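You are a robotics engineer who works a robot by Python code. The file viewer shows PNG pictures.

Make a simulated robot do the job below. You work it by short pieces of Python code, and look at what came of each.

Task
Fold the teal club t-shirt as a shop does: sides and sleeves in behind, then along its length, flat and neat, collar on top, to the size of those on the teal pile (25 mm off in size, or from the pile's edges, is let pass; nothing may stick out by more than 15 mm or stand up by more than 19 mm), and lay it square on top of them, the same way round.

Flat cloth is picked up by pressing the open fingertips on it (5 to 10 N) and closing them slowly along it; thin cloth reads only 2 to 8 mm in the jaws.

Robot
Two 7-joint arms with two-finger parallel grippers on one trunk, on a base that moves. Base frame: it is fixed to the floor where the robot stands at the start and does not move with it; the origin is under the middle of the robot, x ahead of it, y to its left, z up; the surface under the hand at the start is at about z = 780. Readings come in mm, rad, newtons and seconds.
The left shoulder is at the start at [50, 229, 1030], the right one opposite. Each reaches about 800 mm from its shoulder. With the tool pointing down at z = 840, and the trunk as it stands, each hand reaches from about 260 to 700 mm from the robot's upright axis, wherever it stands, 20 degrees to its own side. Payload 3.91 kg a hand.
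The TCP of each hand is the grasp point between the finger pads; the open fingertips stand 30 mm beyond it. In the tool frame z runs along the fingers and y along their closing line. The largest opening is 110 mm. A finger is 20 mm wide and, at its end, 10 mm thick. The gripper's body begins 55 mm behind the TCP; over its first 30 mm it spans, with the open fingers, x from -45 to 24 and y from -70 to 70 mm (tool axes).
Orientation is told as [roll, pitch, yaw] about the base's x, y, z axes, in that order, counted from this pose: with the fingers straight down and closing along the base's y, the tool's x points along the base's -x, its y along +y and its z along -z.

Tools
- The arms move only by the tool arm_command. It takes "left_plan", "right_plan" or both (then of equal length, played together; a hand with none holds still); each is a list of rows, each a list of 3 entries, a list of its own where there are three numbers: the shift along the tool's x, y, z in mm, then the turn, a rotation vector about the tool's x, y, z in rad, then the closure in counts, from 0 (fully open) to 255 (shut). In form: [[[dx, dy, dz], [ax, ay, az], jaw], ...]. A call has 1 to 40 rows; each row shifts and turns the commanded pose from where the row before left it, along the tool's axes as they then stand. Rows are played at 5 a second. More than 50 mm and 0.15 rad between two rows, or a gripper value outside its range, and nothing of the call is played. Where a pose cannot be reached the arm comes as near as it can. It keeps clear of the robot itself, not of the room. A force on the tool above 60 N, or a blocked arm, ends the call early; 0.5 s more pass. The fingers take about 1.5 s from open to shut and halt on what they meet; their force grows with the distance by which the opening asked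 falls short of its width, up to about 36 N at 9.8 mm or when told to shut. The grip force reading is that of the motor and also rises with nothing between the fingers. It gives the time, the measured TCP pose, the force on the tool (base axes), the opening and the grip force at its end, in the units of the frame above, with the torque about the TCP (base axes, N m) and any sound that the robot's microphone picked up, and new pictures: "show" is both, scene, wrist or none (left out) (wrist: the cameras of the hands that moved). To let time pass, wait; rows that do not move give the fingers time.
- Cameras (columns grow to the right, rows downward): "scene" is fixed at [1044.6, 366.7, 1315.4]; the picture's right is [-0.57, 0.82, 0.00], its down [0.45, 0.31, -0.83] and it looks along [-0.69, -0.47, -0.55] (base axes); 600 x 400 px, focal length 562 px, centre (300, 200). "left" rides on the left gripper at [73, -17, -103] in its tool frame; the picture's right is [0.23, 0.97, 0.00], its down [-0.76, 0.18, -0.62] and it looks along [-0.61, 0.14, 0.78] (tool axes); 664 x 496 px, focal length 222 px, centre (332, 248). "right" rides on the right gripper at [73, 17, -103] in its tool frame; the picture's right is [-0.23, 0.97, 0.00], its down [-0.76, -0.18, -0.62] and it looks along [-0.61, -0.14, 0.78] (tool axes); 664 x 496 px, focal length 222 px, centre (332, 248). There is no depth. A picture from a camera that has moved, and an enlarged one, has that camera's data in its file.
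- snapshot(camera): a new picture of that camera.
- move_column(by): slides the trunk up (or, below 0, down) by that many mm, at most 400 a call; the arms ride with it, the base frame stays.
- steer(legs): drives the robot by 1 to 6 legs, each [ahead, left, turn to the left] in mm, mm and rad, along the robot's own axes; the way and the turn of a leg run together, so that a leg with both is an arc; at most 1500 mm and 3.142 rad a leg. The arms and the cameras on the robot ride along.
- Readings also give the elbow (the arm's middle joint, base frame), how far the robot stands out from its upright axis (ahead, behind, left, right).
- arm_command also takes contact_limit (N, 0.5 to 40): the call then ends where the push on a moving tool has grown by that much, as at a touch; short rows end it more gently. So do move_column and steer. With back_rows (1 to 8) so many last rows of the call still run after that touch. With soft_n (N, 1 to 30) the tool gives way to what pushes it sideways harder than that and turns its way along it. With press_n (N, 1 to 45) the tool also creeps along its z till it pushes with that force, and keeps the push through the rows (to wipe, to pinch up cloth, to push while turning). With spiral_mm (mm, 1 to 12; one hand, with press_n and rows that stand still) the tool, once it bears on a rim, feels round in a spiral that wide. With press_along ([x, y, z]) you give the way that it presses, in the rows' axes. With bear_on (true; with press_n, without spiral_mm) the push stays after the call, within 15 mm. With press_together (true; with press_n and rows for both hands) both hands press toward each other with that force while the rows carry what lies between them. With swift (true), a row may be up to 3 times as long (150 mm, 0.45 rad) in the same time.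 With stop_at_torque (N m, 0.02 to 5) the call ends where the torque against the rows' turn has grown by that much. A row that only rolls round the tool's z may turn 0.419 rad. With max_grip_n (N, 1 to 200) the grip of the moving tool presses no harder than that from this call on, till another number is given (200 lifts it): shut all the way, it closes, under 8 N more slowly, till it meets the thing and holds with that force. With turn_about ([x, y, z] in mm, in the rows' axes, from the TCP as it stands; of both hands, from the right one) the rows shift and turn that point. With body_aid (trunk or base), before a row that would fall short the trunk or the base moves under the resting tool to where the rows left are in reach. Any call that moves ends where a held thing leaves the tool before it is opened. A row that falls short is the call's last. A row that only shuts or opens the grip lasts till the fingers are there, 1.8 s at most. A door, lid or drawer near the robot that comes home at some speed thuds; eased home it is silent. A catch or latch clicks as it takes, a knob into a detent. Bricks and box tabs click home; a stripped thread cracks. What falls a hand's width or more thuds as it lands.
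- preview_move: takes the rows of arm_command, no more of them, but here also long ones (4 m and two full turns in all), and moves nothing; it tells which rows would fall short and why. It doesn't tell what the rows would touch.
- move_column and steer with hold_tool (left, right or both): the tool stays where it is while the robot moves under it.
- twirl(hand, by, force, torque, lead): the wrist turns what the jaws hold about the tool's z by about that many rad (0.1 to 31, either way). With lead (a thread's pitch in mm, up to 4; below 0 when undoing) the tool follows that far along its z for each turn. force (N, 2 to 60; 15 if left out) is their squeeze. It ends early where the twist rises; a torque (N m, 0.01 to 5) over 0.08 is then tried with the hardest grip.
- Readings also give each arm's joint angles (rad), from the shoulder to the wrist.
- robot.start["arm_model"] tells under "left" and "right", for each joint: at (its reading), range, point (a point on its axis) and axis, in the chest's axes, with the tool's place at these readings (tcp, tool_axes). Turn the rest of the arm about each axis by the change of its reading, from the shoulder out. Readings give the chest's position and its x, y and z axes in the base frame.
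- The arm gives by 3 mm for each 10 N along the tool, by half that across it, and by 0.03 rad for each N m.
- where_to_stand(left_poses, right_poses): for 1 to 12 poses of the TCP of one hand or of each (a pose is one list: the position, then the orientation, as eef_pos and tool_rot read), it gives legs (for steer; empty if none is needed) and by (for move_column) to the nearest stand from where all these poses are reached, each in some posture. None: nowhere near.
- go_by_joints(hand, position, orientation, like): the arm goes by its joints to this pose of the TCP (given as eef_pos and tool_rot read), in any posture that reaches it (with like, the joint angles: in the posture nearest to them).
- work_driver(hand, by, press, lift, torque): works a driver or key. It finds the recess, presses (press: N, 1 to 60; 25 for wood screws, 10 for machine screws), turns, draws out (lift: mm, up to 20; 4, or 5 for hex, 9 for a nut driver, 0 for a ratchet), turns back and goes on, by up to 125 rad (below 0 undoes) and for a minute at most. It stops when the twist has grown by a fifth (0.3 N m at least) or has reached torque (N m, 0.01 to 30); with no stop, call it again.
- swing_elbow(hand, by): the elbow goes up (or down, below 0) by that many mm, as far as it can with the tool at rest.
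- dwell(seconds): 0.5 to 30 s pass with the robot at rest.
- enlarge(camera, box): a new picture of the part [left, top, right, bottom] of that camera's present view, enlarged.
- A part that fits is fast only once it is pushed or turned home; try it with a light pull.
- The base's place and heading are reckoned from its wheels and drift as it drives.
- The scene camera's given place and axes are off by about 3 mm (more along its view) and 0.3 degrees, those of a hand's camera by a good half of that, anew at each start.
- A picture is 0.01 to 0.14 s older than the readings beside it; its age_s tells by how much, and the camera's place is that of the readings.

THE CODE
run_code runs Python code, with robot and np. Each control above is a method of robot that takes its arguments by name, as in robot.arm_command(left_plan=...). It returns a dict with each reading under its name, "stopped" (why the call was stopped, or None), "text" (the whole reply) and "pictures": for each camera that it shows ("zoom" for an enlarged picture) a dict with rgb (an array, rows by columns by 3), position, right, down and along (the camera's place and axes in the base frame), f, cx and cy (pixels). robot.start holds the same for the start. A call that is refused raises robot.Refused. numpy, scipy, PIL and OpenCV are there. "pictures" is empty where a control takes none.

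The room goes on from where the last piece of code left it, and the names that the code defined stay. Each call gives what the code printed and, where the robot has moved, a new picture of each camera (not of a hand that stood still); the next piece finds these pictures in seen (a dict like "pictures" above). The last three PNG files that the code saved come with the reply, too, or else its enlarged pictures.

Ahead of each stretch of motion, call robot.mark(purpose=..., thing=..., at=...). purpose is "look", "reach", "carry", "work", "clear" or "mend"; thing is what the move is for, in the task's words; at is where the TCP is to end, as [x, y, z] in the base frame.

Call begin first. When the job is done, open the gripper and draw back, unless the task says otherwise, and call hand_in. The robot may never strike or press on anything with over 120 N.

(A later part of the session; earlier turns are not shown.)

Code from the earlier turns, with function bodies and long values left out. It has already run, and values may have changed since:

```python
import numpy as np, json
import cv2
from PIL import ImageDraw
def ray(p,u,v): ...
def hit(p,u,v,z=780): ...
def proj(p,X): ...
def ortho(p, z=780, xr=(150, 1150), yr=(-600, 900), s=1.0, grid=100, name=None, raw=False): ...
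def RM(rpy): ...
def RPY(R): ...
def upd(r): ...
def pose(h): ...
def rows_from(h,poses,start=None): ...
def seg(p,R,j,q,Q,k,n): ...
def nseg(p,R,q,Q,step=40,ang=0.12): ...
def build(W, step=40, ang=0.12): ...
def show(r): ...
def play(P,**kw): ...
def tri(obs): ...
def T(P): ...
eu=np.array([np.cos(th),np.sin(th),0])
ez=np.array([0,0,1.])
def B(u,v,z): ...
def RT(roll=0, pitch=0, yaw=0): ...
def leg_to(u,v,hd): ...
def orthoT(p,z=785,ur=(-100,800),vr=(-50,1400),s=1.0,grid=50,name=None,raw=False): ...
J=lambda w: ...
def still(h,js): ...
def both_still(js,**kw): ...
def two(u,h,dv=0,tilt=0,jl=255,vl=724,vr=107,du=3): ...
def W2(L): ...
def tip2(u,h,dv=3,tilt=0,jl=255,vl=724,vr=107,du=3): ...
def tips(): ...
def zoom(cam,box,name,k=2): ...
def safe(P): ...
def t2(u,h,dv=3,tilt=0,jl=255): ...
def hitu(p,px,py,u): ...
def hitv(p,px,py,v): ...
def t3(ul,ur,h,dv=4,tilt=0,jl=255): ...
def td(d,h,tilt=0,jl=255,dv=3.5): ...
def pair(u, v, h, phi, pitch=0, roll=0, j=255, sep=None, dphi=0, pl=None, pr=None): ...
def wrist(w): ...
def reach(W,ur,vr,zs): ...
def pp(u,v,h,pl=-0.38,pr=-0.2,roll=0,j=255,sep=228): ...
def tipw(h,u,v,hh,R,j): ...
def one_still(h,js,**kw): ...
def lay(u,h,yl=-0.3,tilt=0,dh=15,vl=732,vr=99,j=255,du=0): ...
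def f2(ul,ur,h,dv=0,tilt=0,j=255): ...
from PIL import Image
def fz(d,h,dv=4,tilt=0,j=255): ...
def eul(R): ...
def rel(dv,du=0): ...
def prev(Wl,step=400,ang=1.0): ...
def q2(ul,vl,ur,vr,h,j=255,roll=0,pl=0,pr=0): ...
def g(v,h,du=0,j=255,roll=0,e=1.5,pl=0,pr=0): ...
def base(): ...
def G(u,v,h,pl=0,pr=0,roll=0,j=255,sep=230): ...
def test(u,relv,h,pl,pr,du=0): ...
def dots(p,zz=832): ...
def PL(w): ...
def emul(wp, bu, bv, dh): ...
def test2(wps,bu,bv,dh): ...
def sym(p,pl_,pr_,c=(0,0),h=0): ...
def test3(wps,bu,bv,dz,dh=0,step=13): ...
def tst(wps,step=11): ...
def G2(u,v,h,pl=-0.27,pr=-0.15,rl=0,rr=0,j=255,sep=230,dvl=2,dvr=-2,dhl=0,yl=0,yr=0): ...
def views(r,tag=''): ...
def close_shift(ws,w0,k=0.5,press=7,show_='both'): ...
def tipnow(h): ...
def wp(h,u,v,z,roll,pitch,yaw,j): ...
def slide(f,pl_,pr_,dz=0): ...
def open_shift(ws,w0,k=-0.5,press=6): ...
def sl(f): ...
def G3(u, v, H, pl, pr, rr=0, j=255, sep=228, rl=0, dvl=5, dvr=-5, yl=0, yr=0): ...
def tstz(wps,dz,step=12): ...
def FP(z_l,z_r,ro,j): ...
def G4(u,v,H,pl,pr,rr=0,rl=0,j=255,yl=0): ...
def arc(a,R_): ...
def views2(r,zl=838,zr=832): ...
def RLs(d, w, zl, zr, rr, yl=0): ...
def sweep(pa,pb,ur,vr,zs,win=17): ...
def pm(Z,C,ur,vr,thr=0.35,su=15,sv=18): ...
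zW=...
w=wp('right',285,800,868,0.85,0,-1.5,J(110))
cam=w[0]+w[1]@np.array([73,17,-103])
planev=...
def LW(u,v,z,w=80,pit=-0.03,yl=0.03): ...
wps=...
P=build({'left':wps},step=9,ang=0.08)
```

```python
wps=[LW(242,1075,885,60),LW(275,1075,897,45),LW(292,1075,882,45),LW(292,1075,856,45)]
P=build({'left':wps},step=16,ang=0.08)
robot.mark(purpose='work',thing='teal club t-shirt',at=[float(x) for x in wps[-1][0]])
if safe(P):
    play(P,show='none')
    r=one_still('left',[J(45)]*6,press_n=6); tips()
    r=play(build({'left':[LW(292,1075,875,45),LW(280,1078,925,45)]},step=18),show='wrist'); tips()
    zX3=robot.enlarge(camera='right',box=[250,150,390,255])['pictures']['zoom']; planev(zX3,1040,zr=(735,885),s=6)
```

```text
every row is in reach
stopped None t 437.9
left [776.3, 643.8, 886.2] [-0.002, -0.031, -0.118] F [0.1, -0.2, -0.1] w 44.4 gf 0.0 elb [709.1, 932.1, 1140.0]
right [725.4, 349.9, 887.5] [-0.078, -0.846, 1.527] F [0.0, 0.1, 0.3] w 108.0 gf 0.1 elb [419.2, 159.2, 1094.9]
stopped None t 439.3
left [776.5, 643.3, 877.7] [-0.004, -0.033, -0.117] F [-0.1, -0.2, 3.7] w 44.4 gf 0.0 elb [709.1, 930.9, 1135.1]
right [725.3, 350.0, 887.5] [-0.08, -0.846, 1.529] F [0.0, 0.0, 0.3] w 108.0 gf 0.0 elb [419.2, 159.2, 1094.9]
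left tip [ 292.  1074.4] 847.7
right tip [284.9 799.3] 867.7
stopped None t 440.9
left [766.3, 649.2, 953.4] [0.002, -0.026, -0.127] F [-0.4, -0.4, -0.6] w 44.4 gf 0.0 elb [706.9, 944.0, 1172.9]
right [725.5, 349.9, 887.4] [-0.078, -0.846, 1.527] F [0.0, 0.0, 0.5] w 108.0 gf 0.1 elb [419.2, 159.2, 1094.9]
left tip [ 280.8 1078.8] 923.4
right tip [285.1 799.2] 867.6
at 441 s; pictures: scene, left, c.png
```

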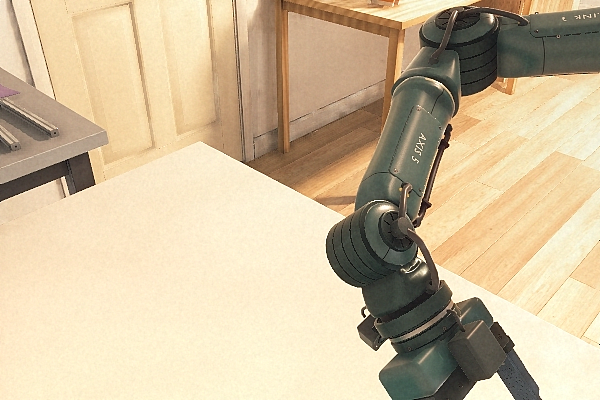

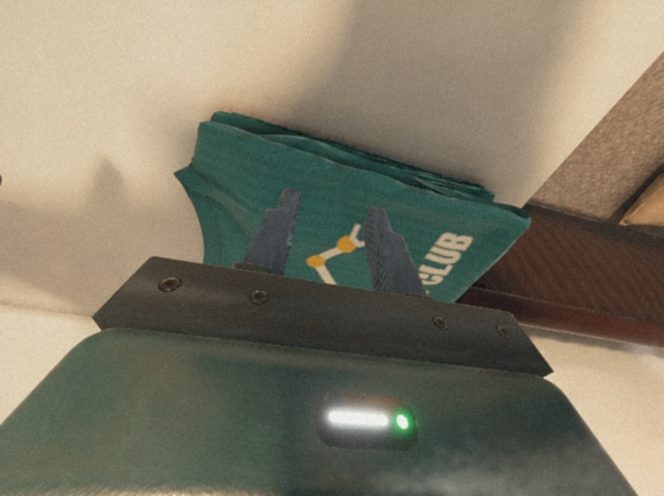

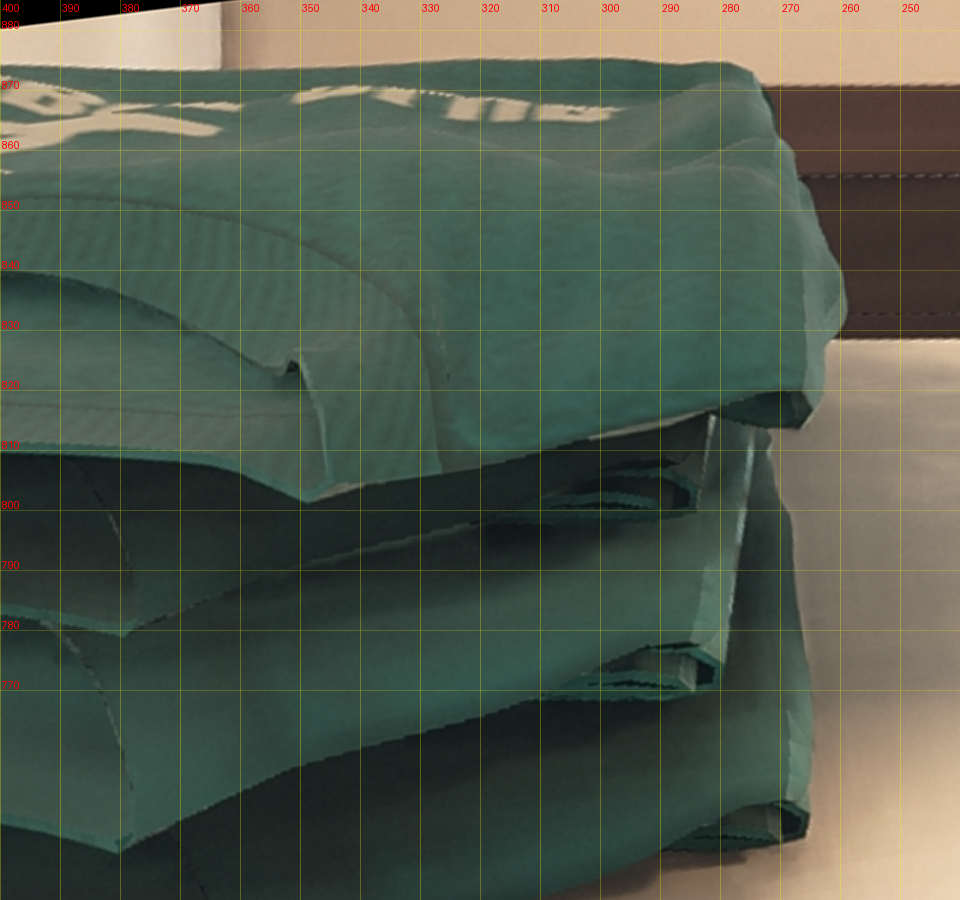

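```python
zY=zoom('right',[155,160,295,265],'a.png',2)
pY=seen['left']; zY2=zoom('left',[400,150,560,270],'b.png',1.6); zY3=zoom('left',[160,95,320,215],'c.png',1.6)
```

```text
at 441 s; pictures: a.png, b.png, c.png
```

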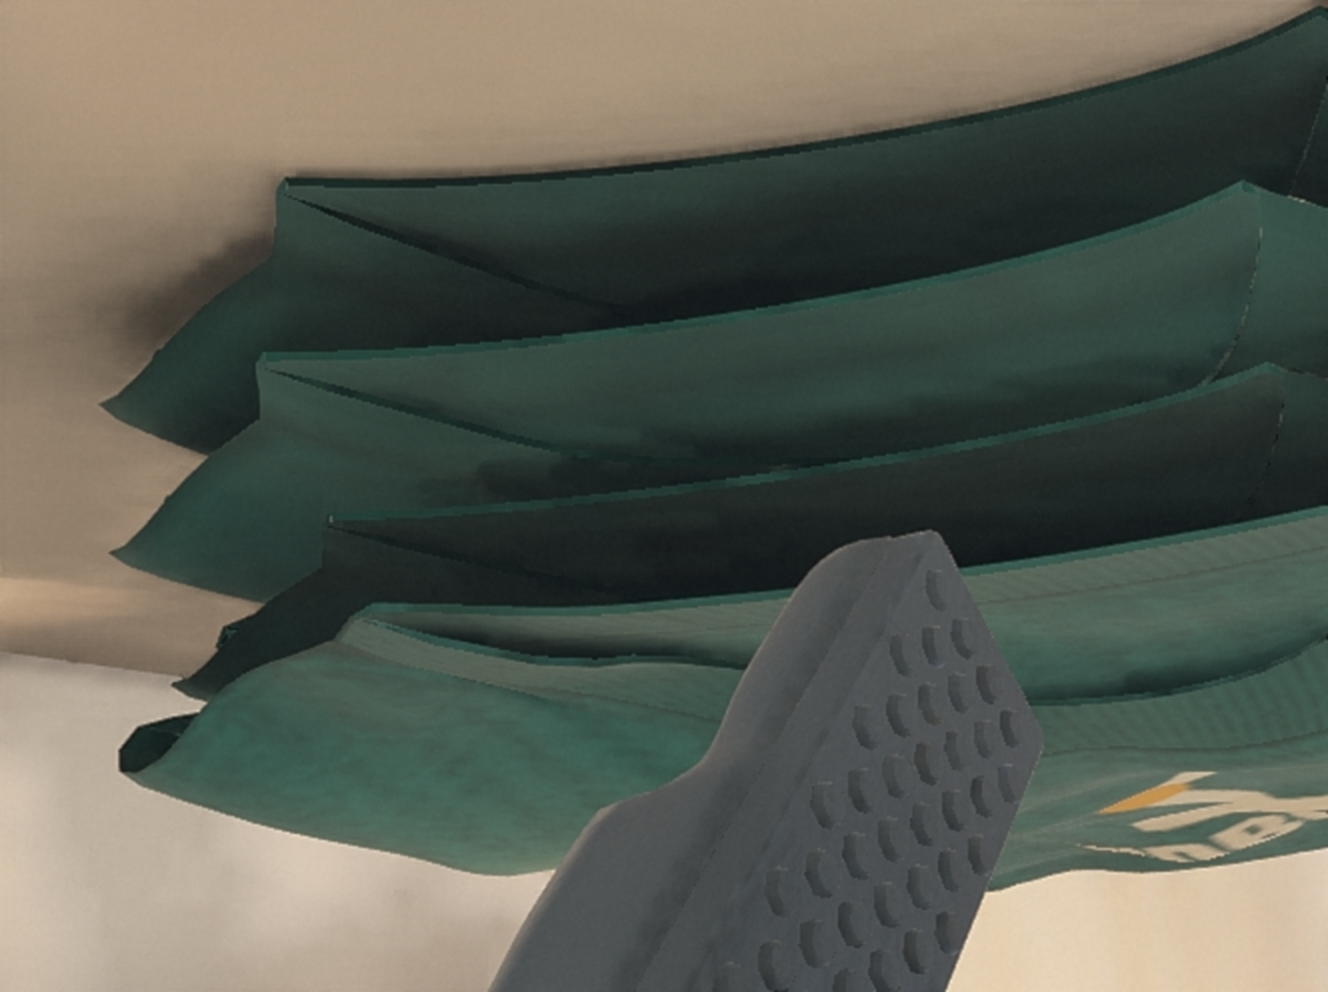

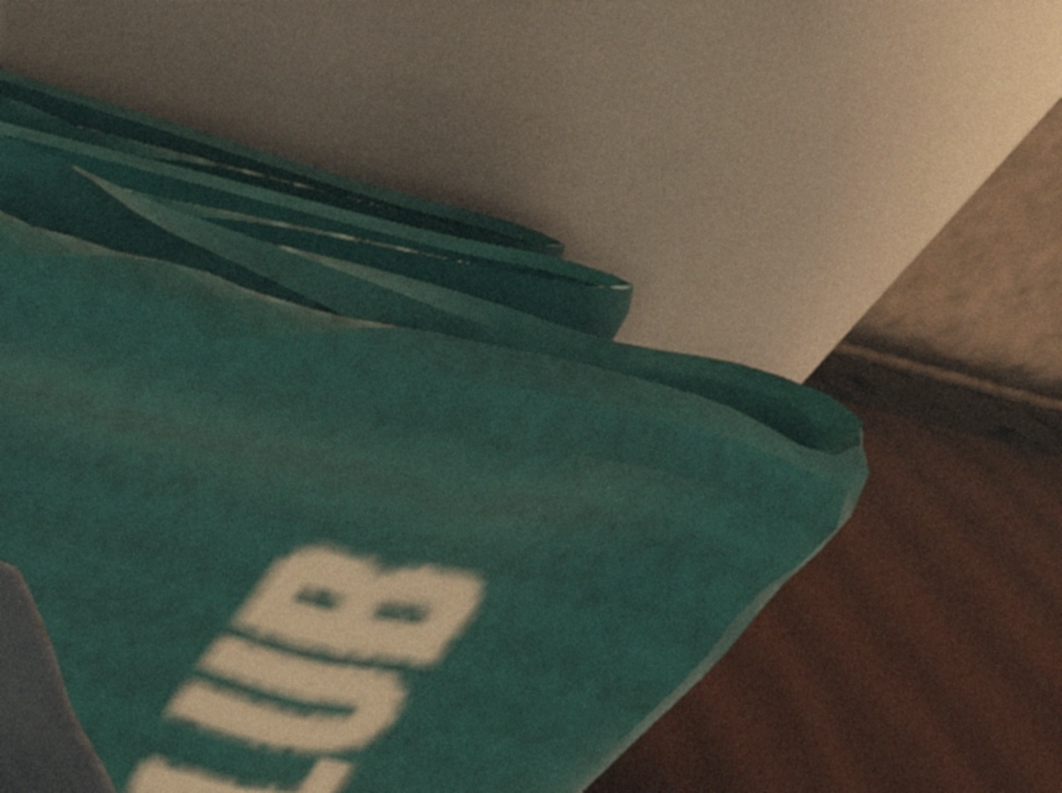

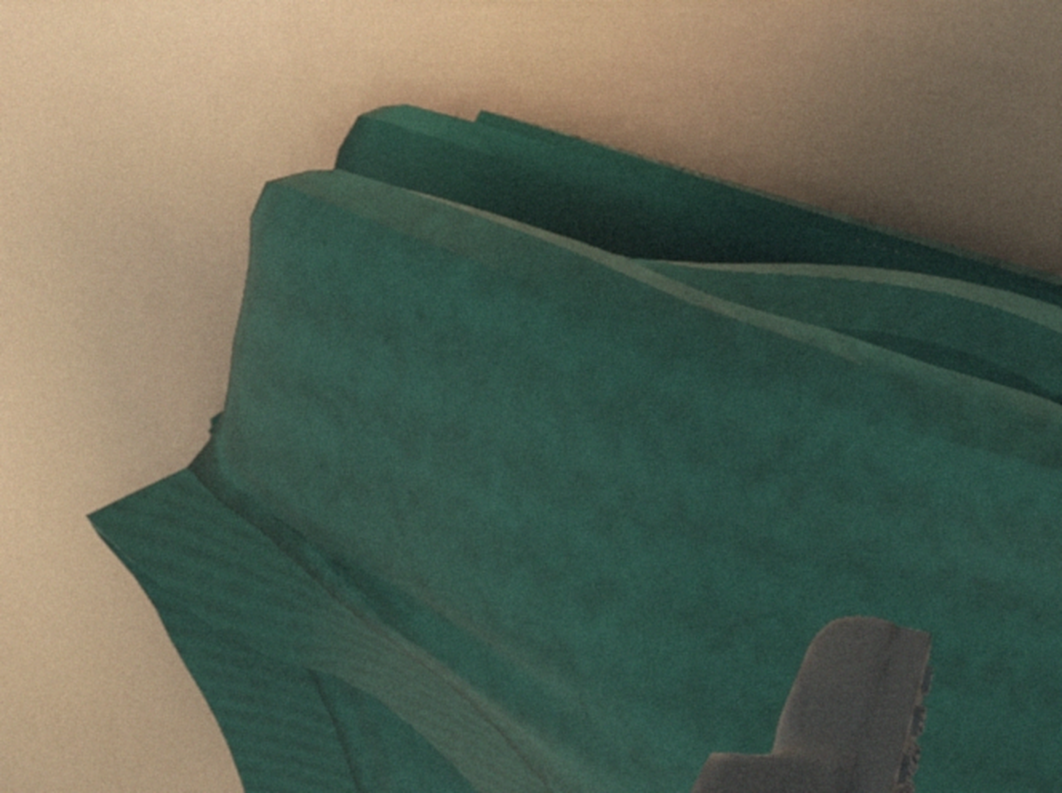

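```python
k=2
for nm,a,c in [('bot far sh',(100,404),(82,250)),('mid far sh',(109,553),(75,342)),('bot far tip',(286,179),(253,104)),('mid far tip',(262,354),(222,213)),('top far tip',(331,518),(255,316)),('mine far tip',(372,604),(302,362)),('bot near tip',(1318,8),None),('mid near tip',(1244,181),(862,99)),('top near tip',(1268,363),(860,214))]:
    if c is None: print(nm,T(hit(zY,a[0]/k,a[1]/k,773))); continue
    X,e=tri([(zY,a[0]/k,a[1]/k),(zW,c[0]/k,c[1]/k)]); print(nm,T(X),X[2],e)
print('top far sh',T(hit(zY,172/k,686/k,827)),hitv(zY,172/k,686/k,980))
print('mine far sh',hitv(zY,120/k,760/k,950),hitv(zY,120/k,760/k,957))
print('far wave',hitv(zY,510/k,875/k,1045),hitv(zY,510/k,875/k,1070))
k=1.6
print('fold ends',[hitu(zY2,x/k,y/k,u_) for x,y,u_ in[(564,247,270),(632,288,272),(863,440,274)]])
print('bot near sh',T(hit(zY3,358/k,116/k,795)),'hem',T(hit(zY3,482/k,111/k,786)),'mine',T(hit(zY3,266/k,183/k,845)))
```

```text
bot far sh [539.  946.2] 787.2 [0.2, 0.2]
mid far sh [549.  956.8] 807.2 [0.3, 0.3]
bot far tip [477.5 910.8] 774.0 [0.1, 0.1]
mid far tip [491.4 921. ] 793.3 [0.2, 0.2]
top far tip [489.4 929.3] 815.6 [0.1, 0.1]
mine far tip [474.8 916.7] 831.7 [0.5, 0.5]
bot near tip [333.6 913.4]
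mid near tip [345.9 913. ] 794.1 [0.2, 0.2]
top near tip [348.4 924. ] 815.1 [0.2, 0.2]
top far sh [552.6 971.5] (array([560., 980.]), np.float64(825.0))
mine far sh (array([543.7, 950. ]), np.float64(842.3)) (array([550., 957.]), np.float64(840.9))
far wave (array([ 546.6, 1045. ]), np.float64(857.8)) (array([ 563.8, 1070. ]), np.float64(855.0))
fold ends [(array([ 270. , 1261.6]), np.float64(807.1)), (array([ 272. , 1273.6]), np.float64(813.1)), (array([ 274. , 1292.7]), np.float64(852.7))]
bot near sh [273.9 952.5] hem [270.6 967.8] mine [271.4 961.2]
at 441 s; pictures: none, as the robot has not moved
```

```python
wps=[LW(335,1048,890,22),LW(342,1045,860,22)]
P=build({'left':wps},step=22,ang=0.08)
robot.mark(purpose='work',thing='teal club t-shirt',at=[float(x) for x in wps[-1][0]])
if safe(P):
    play(P,show='none')
    r=one_still('left',[J(22)]*6,press_n=6); tips()
    wps=[LW(340,1047,885,26),LW(300,1065,900,40),LW(245,1078,893,46),LW(238,1078,850,46),LW(240,1078,830,46),LW(257,1078,829,46),LW(269,1078,831,46),LW(273,1078,839,46),LW(279,1078,843,46),LW(279,1078,843,46),LW(262,1078,845,46),LW(236,1078,852,46)]
    P=build({'left':wps},step=20,ang=0.08)
    if safe(P):
        r=play(P,show='wrist'); tips()
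        zX4=robot.enlarge(camera='right',box=[250,150,390,255])['pictures']['zoom']; planev(zX4,1040,zr=(735,885),s=6)
```

```text
every row is in reach
stopped None t 442.5
left [821.5, 606.7, 890.1] [-0.005, -0.028, -0.119] F [-0.2, -0.4, 0.1] w 22.2 gf 0.0 elb [710.0, 883.9, 1134.1]
right [725.4, 349.9, 887.6] [-0.08, -0.846, 1.529] F [0.0, 0.1, 0.4] w 108.0 gf 0.0 elb [419.2, 159.2, 1094.9]
stopped None t 444.0
left [821.1, 606.1, 879.8] [-0.007, -0.03, -0.119] F [-0.8, -0.3, 3.9] w 22.2 gf 0.1 elb [709.1, 883.1, 1128.2]
right [725.2, 350.0, 887.6] [-0.08, -0.846, 1.529] F [-0.1, 0.0, 0.4] w 108.0 gf 0.1 elb [419.2, 159.2, 1094.9]
left tip [ 341.7 1044.3] 849.8
right tip [284.8 799.3] 867.8
every row is in reach
stopped None t 448.6
left [722.4, 655.7, 880.0] [0.002, -0.03, -0.126] F [-0.1, -0.4, -0.6] w 46.6 gf 0.1 elb [707.3, 950.1, 1133.9]
right [725.4, 349.9, 887.5] [-0.078, -0.846, 1.527] F [0.3, 0.1, 0.5] w 108.0 gf 0.1 elb [419.2, 159.2, 1094.9]
left tip [ 236.6 1078.6] 850.0
right tip [285.  799.2] 867.7
at 449 s; pictures: scene, left, c.png
```

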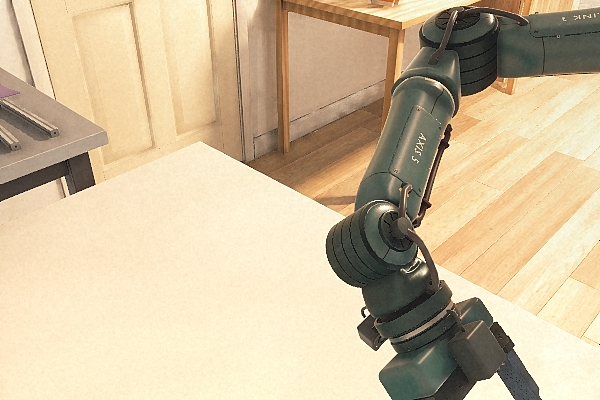

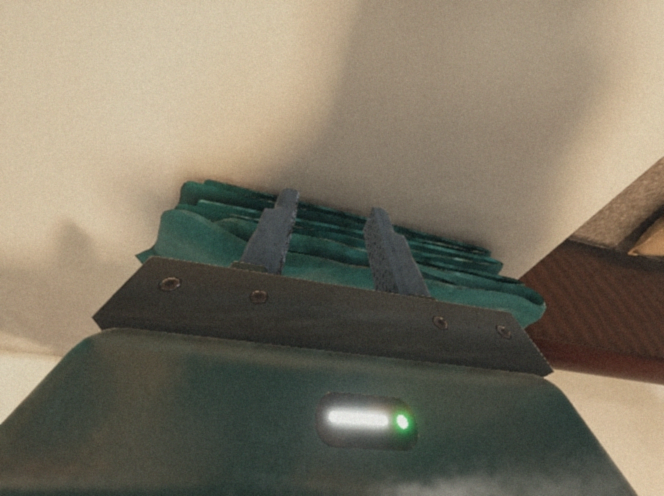

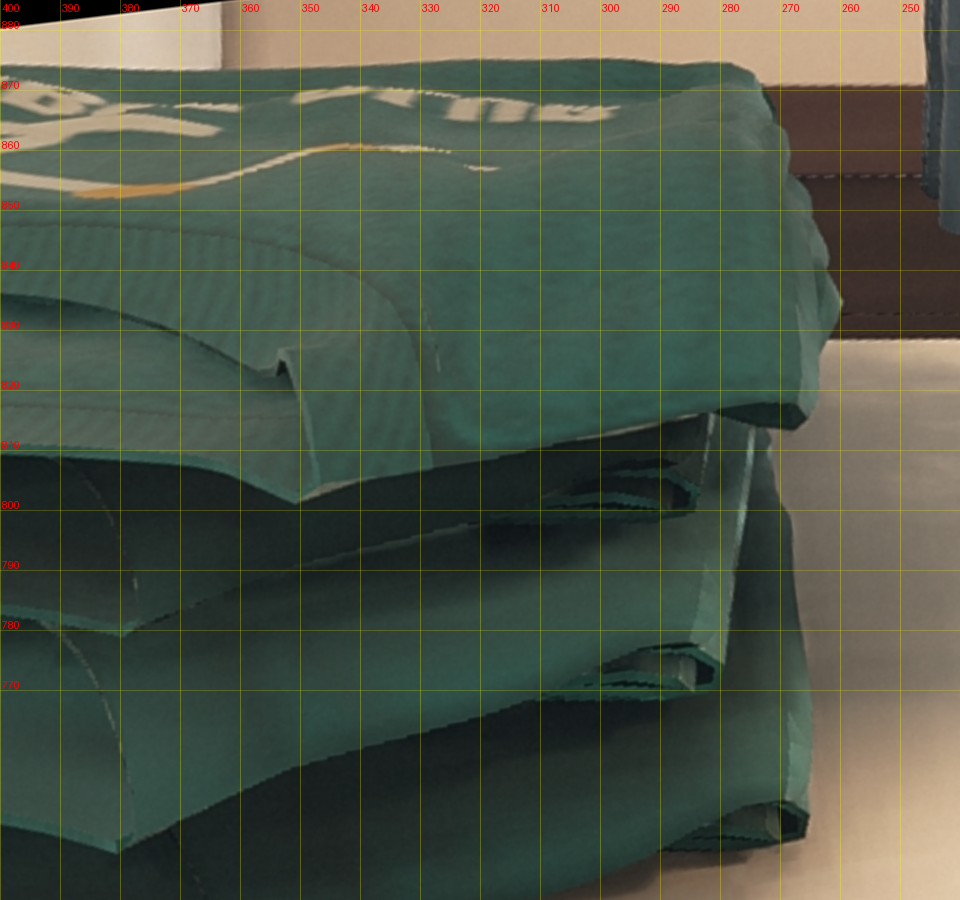

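```python
wps=[LW(238,1075,840,75),LW(242,1073,831,96),LW(257,1073,830,96),LW(270,1073,832,96),LW(274,1073,839,96),LW(279,1073,843,96),LW(279,1073,843,96),LW(262,1073,845,96),LW(236,1078,860,104),LW(228,1100,930,110),LW(250,1125,1040,110,-0.06,0.1)]
P=build({'left':wps},step=24,ang=0.08)
robot.mark(purpose='work',thing='teal club t-shirt',at=[float(x) for x in wps[5][0]])
if safe(P):
    r=play(P,show='wrist'); tips(); pZ=r['pictures']['left']
    zX5=robot.enlarge(camera='right',box=[250,150,390,255])['pictures']['zoom']; planev(zX5,1040,zr=(735,885),s=6)
    zZ=zoom('left',[150,50,460,300],'a.png',2)
    orthoT(zZ,z=862,ur=(220,620),vr=(860,1350),s=2.4,name='ol.png')
```

```text
every row is in reach
stopped None t 452.8
left [741.2, 699.5, 1070.5] [-0.003, -0.059, -0.05] F [-0.1, -0.2, -0.7] w 110.0 gf 0.0 elb [686.1, 997.0, 1230.0]
right [725.4, 349.9, 887.3] [-0.078, -0.846, 1.527] F [0.0, 0.0, 0.5] w 108.0 gf 0.0 elb [419.2, 159.2, 1094.9]
left tip [ 249.3 1124.7] 1040.6
right tip [285.  799.2] 867.5
at 453 s; pictures: scene, left, c.png, a.png, ol.png
```

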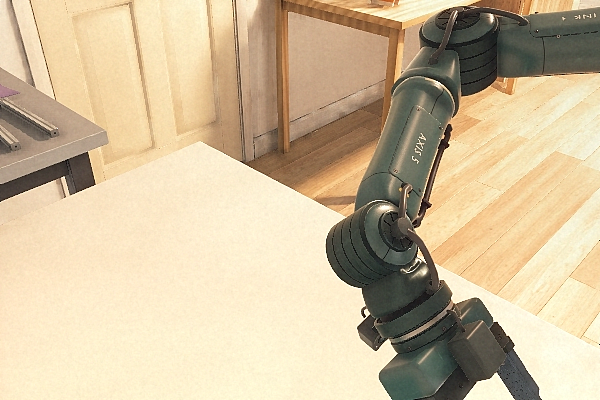

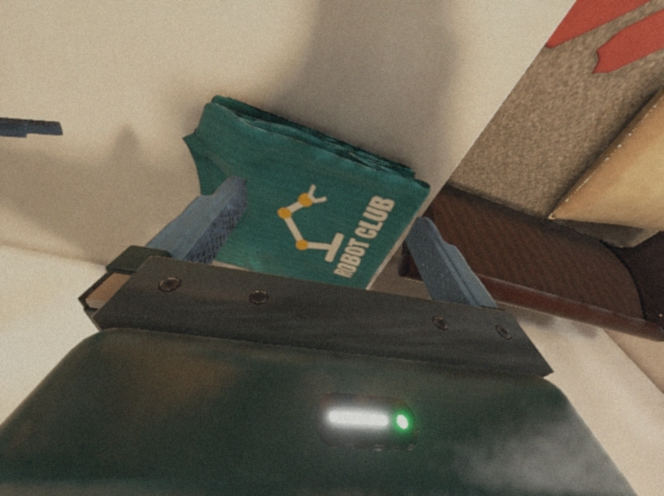

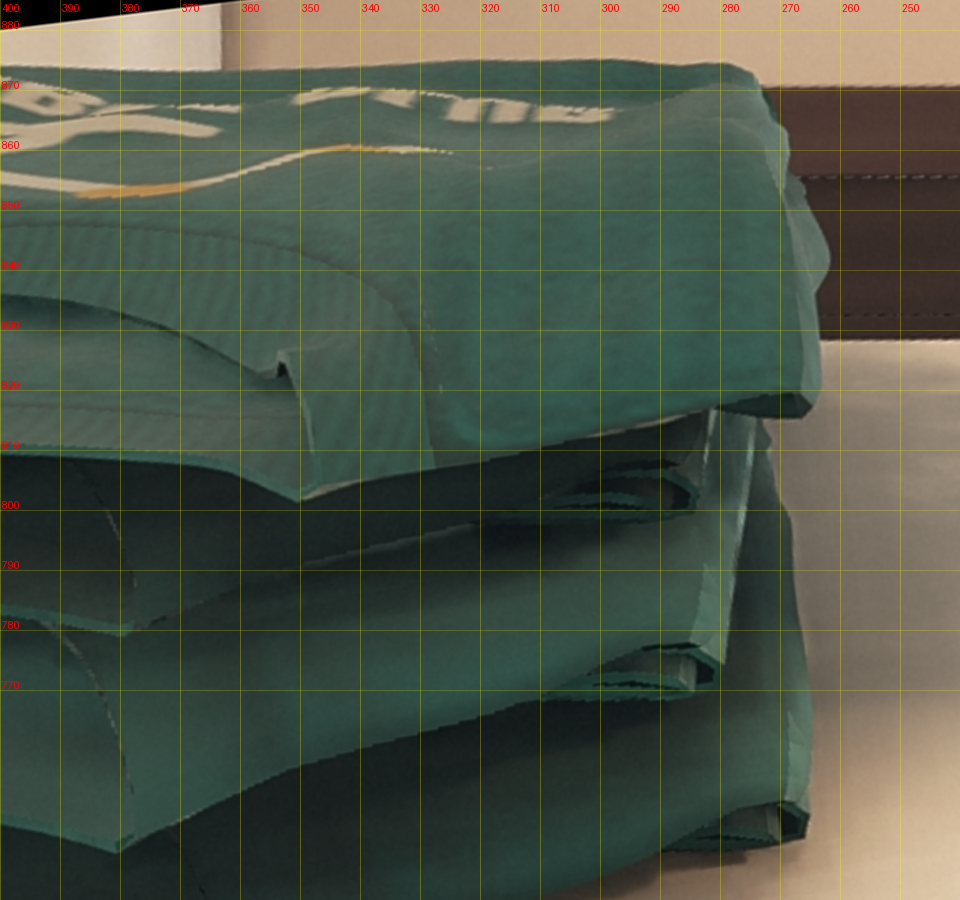

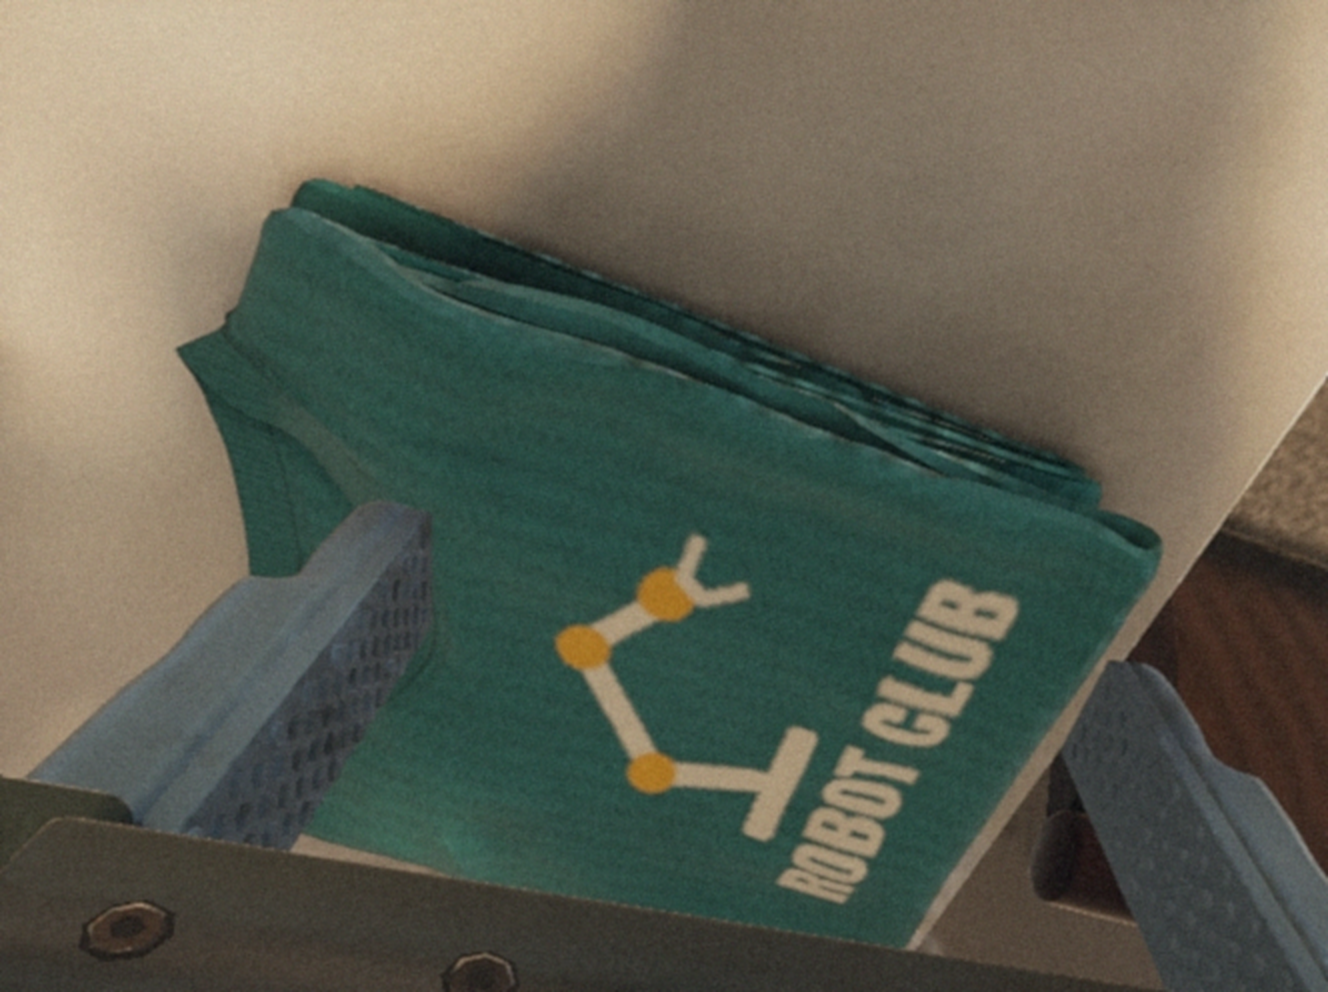

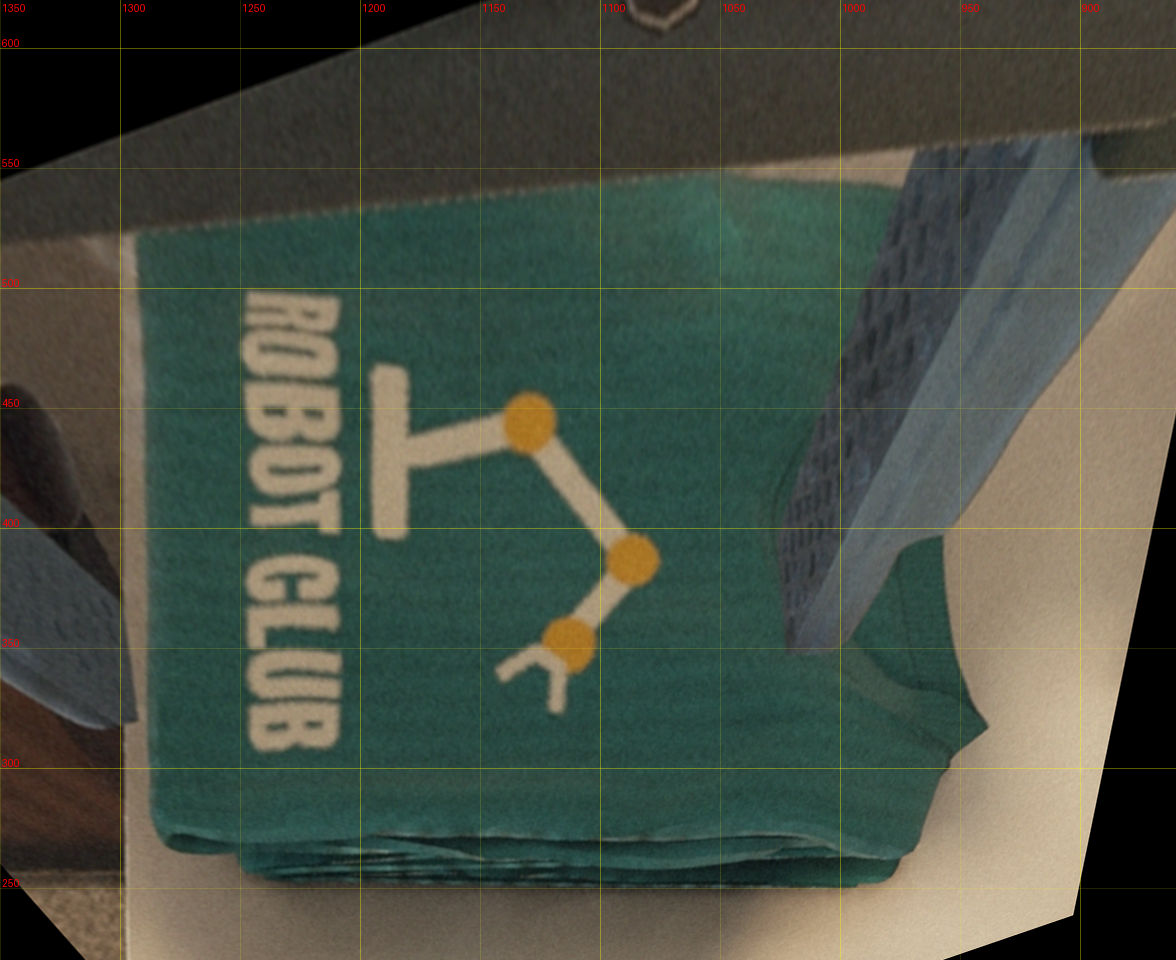

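```python
from PIL import Image
r=robot.snapshot(camera="scene")
p=r["pictures"]["scene"]
Image.fromarray(np.asarray(p["rgb"]).astype(np.uint8)).resize((1200,800),Image.LANCZOS).save("final_scene.png")
r=robot.snapshot(camera="left")
p=r["pictures"]["left"]
Image.fromarray(np.asarray(p["rgb"]).astype(np.uint8)).resize((1328,992),Image.LANCZOS).save("final_left.png")
r=robot.snapshot(camera="right")
p=r["pictures"]["right"]
Image.fromarray(np.asarray(p["rgb"]).astype(np.uint8)).resize((1328,992),Image.LANCZOS).save("final_right.png")
print(r["text"][:1500])
```

```text
taken
at 453 s; pictures: final_scene.png, final_left.png, final_right.png
```

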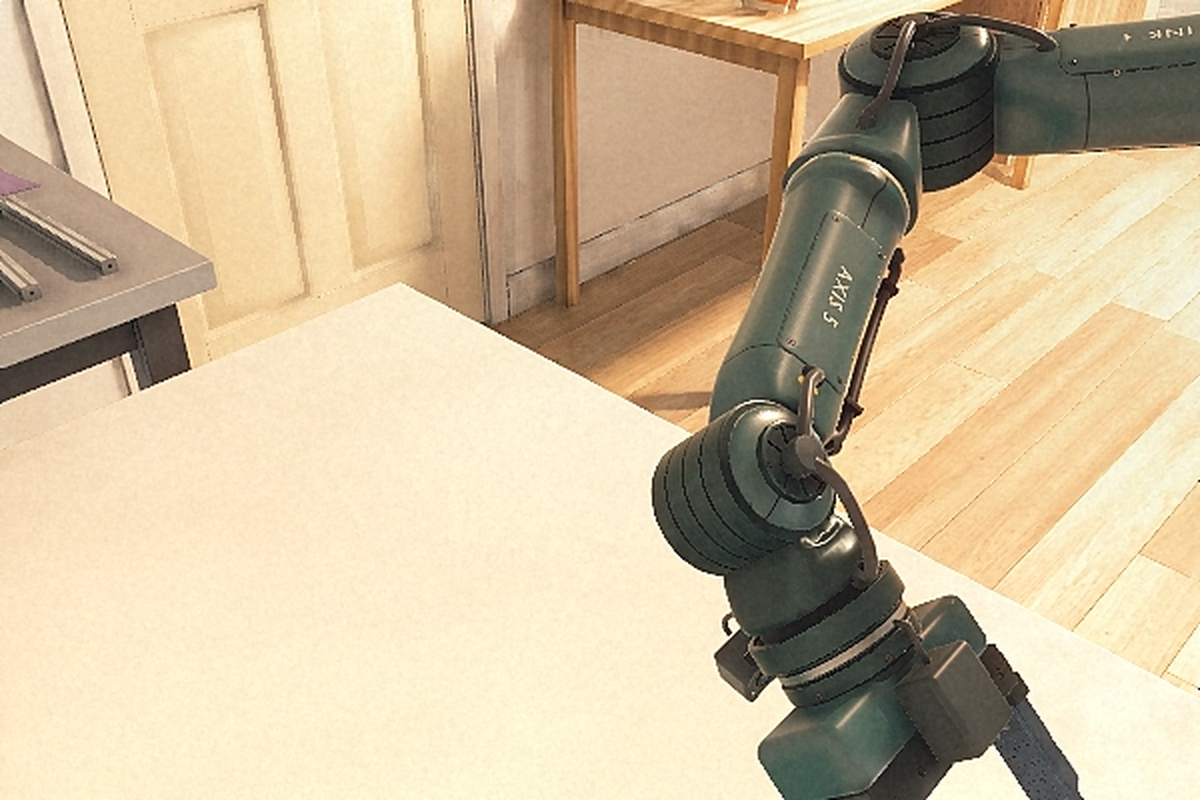

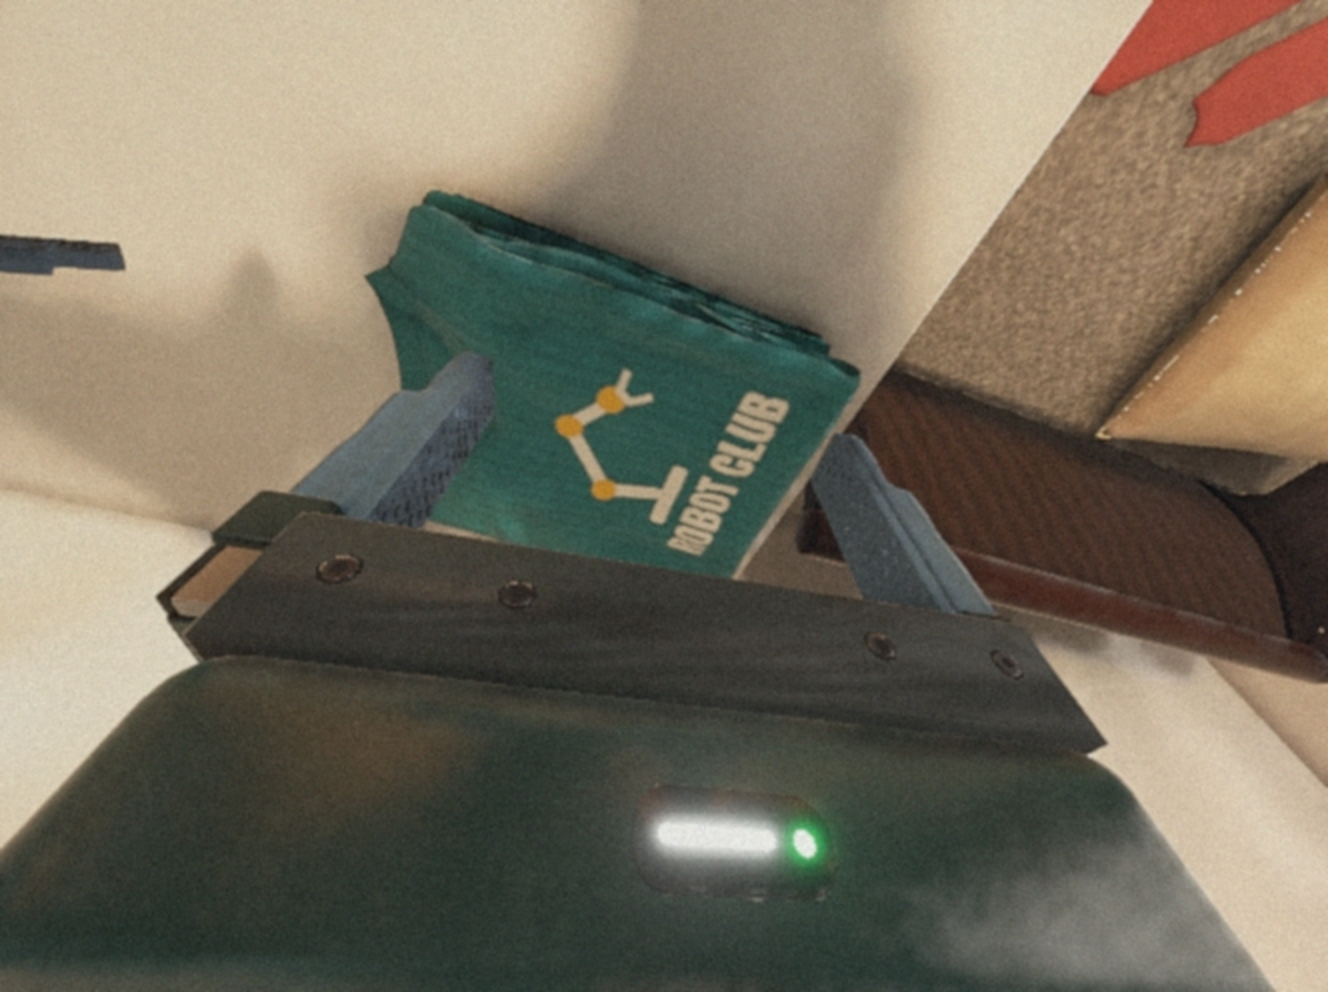

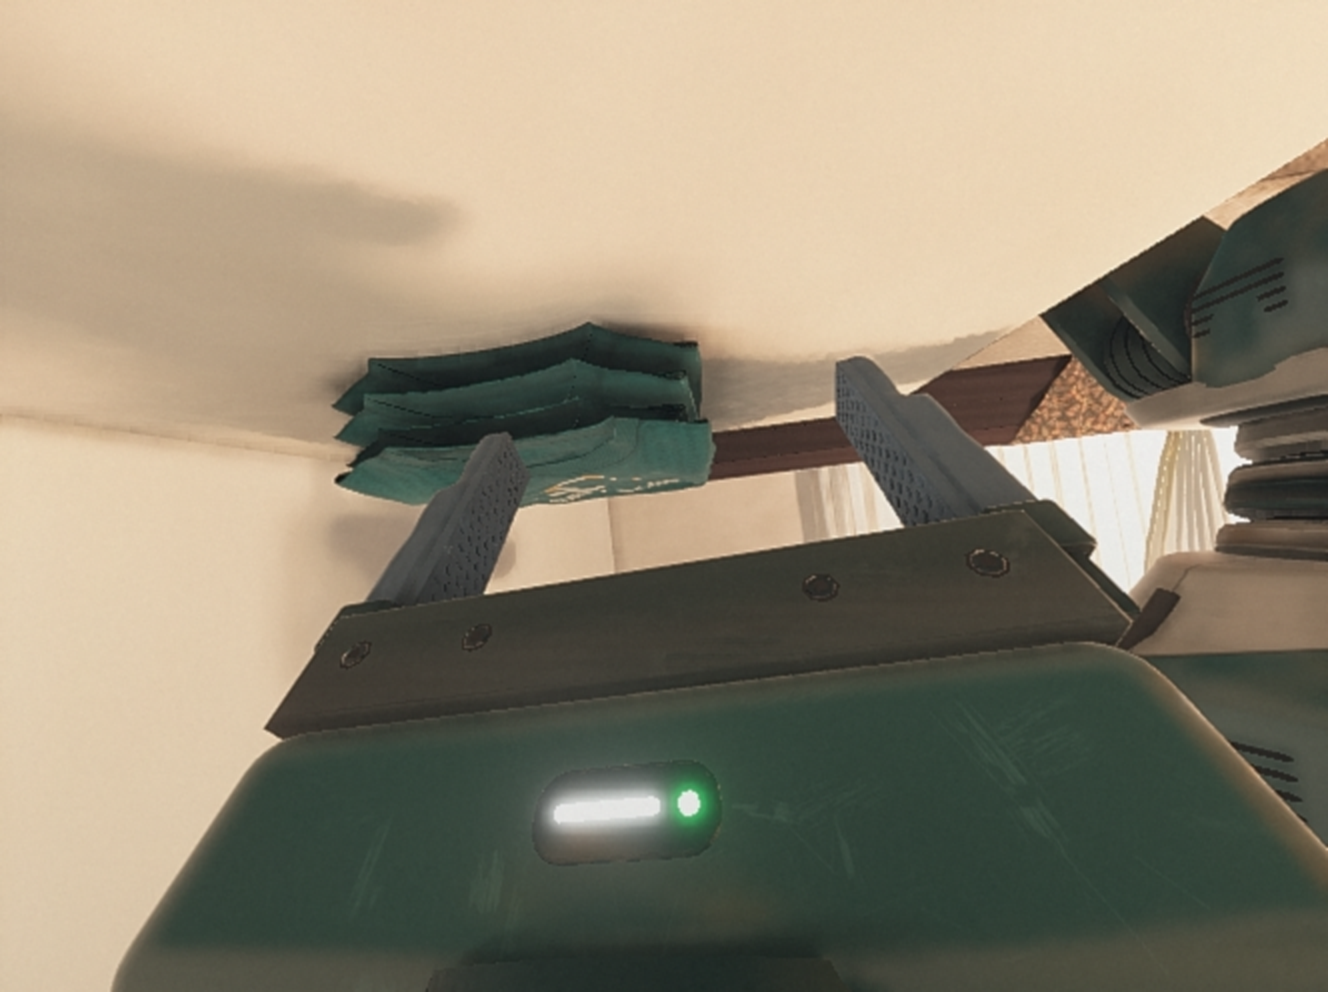

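Request:
hand_in()

```text
Handed in.
```

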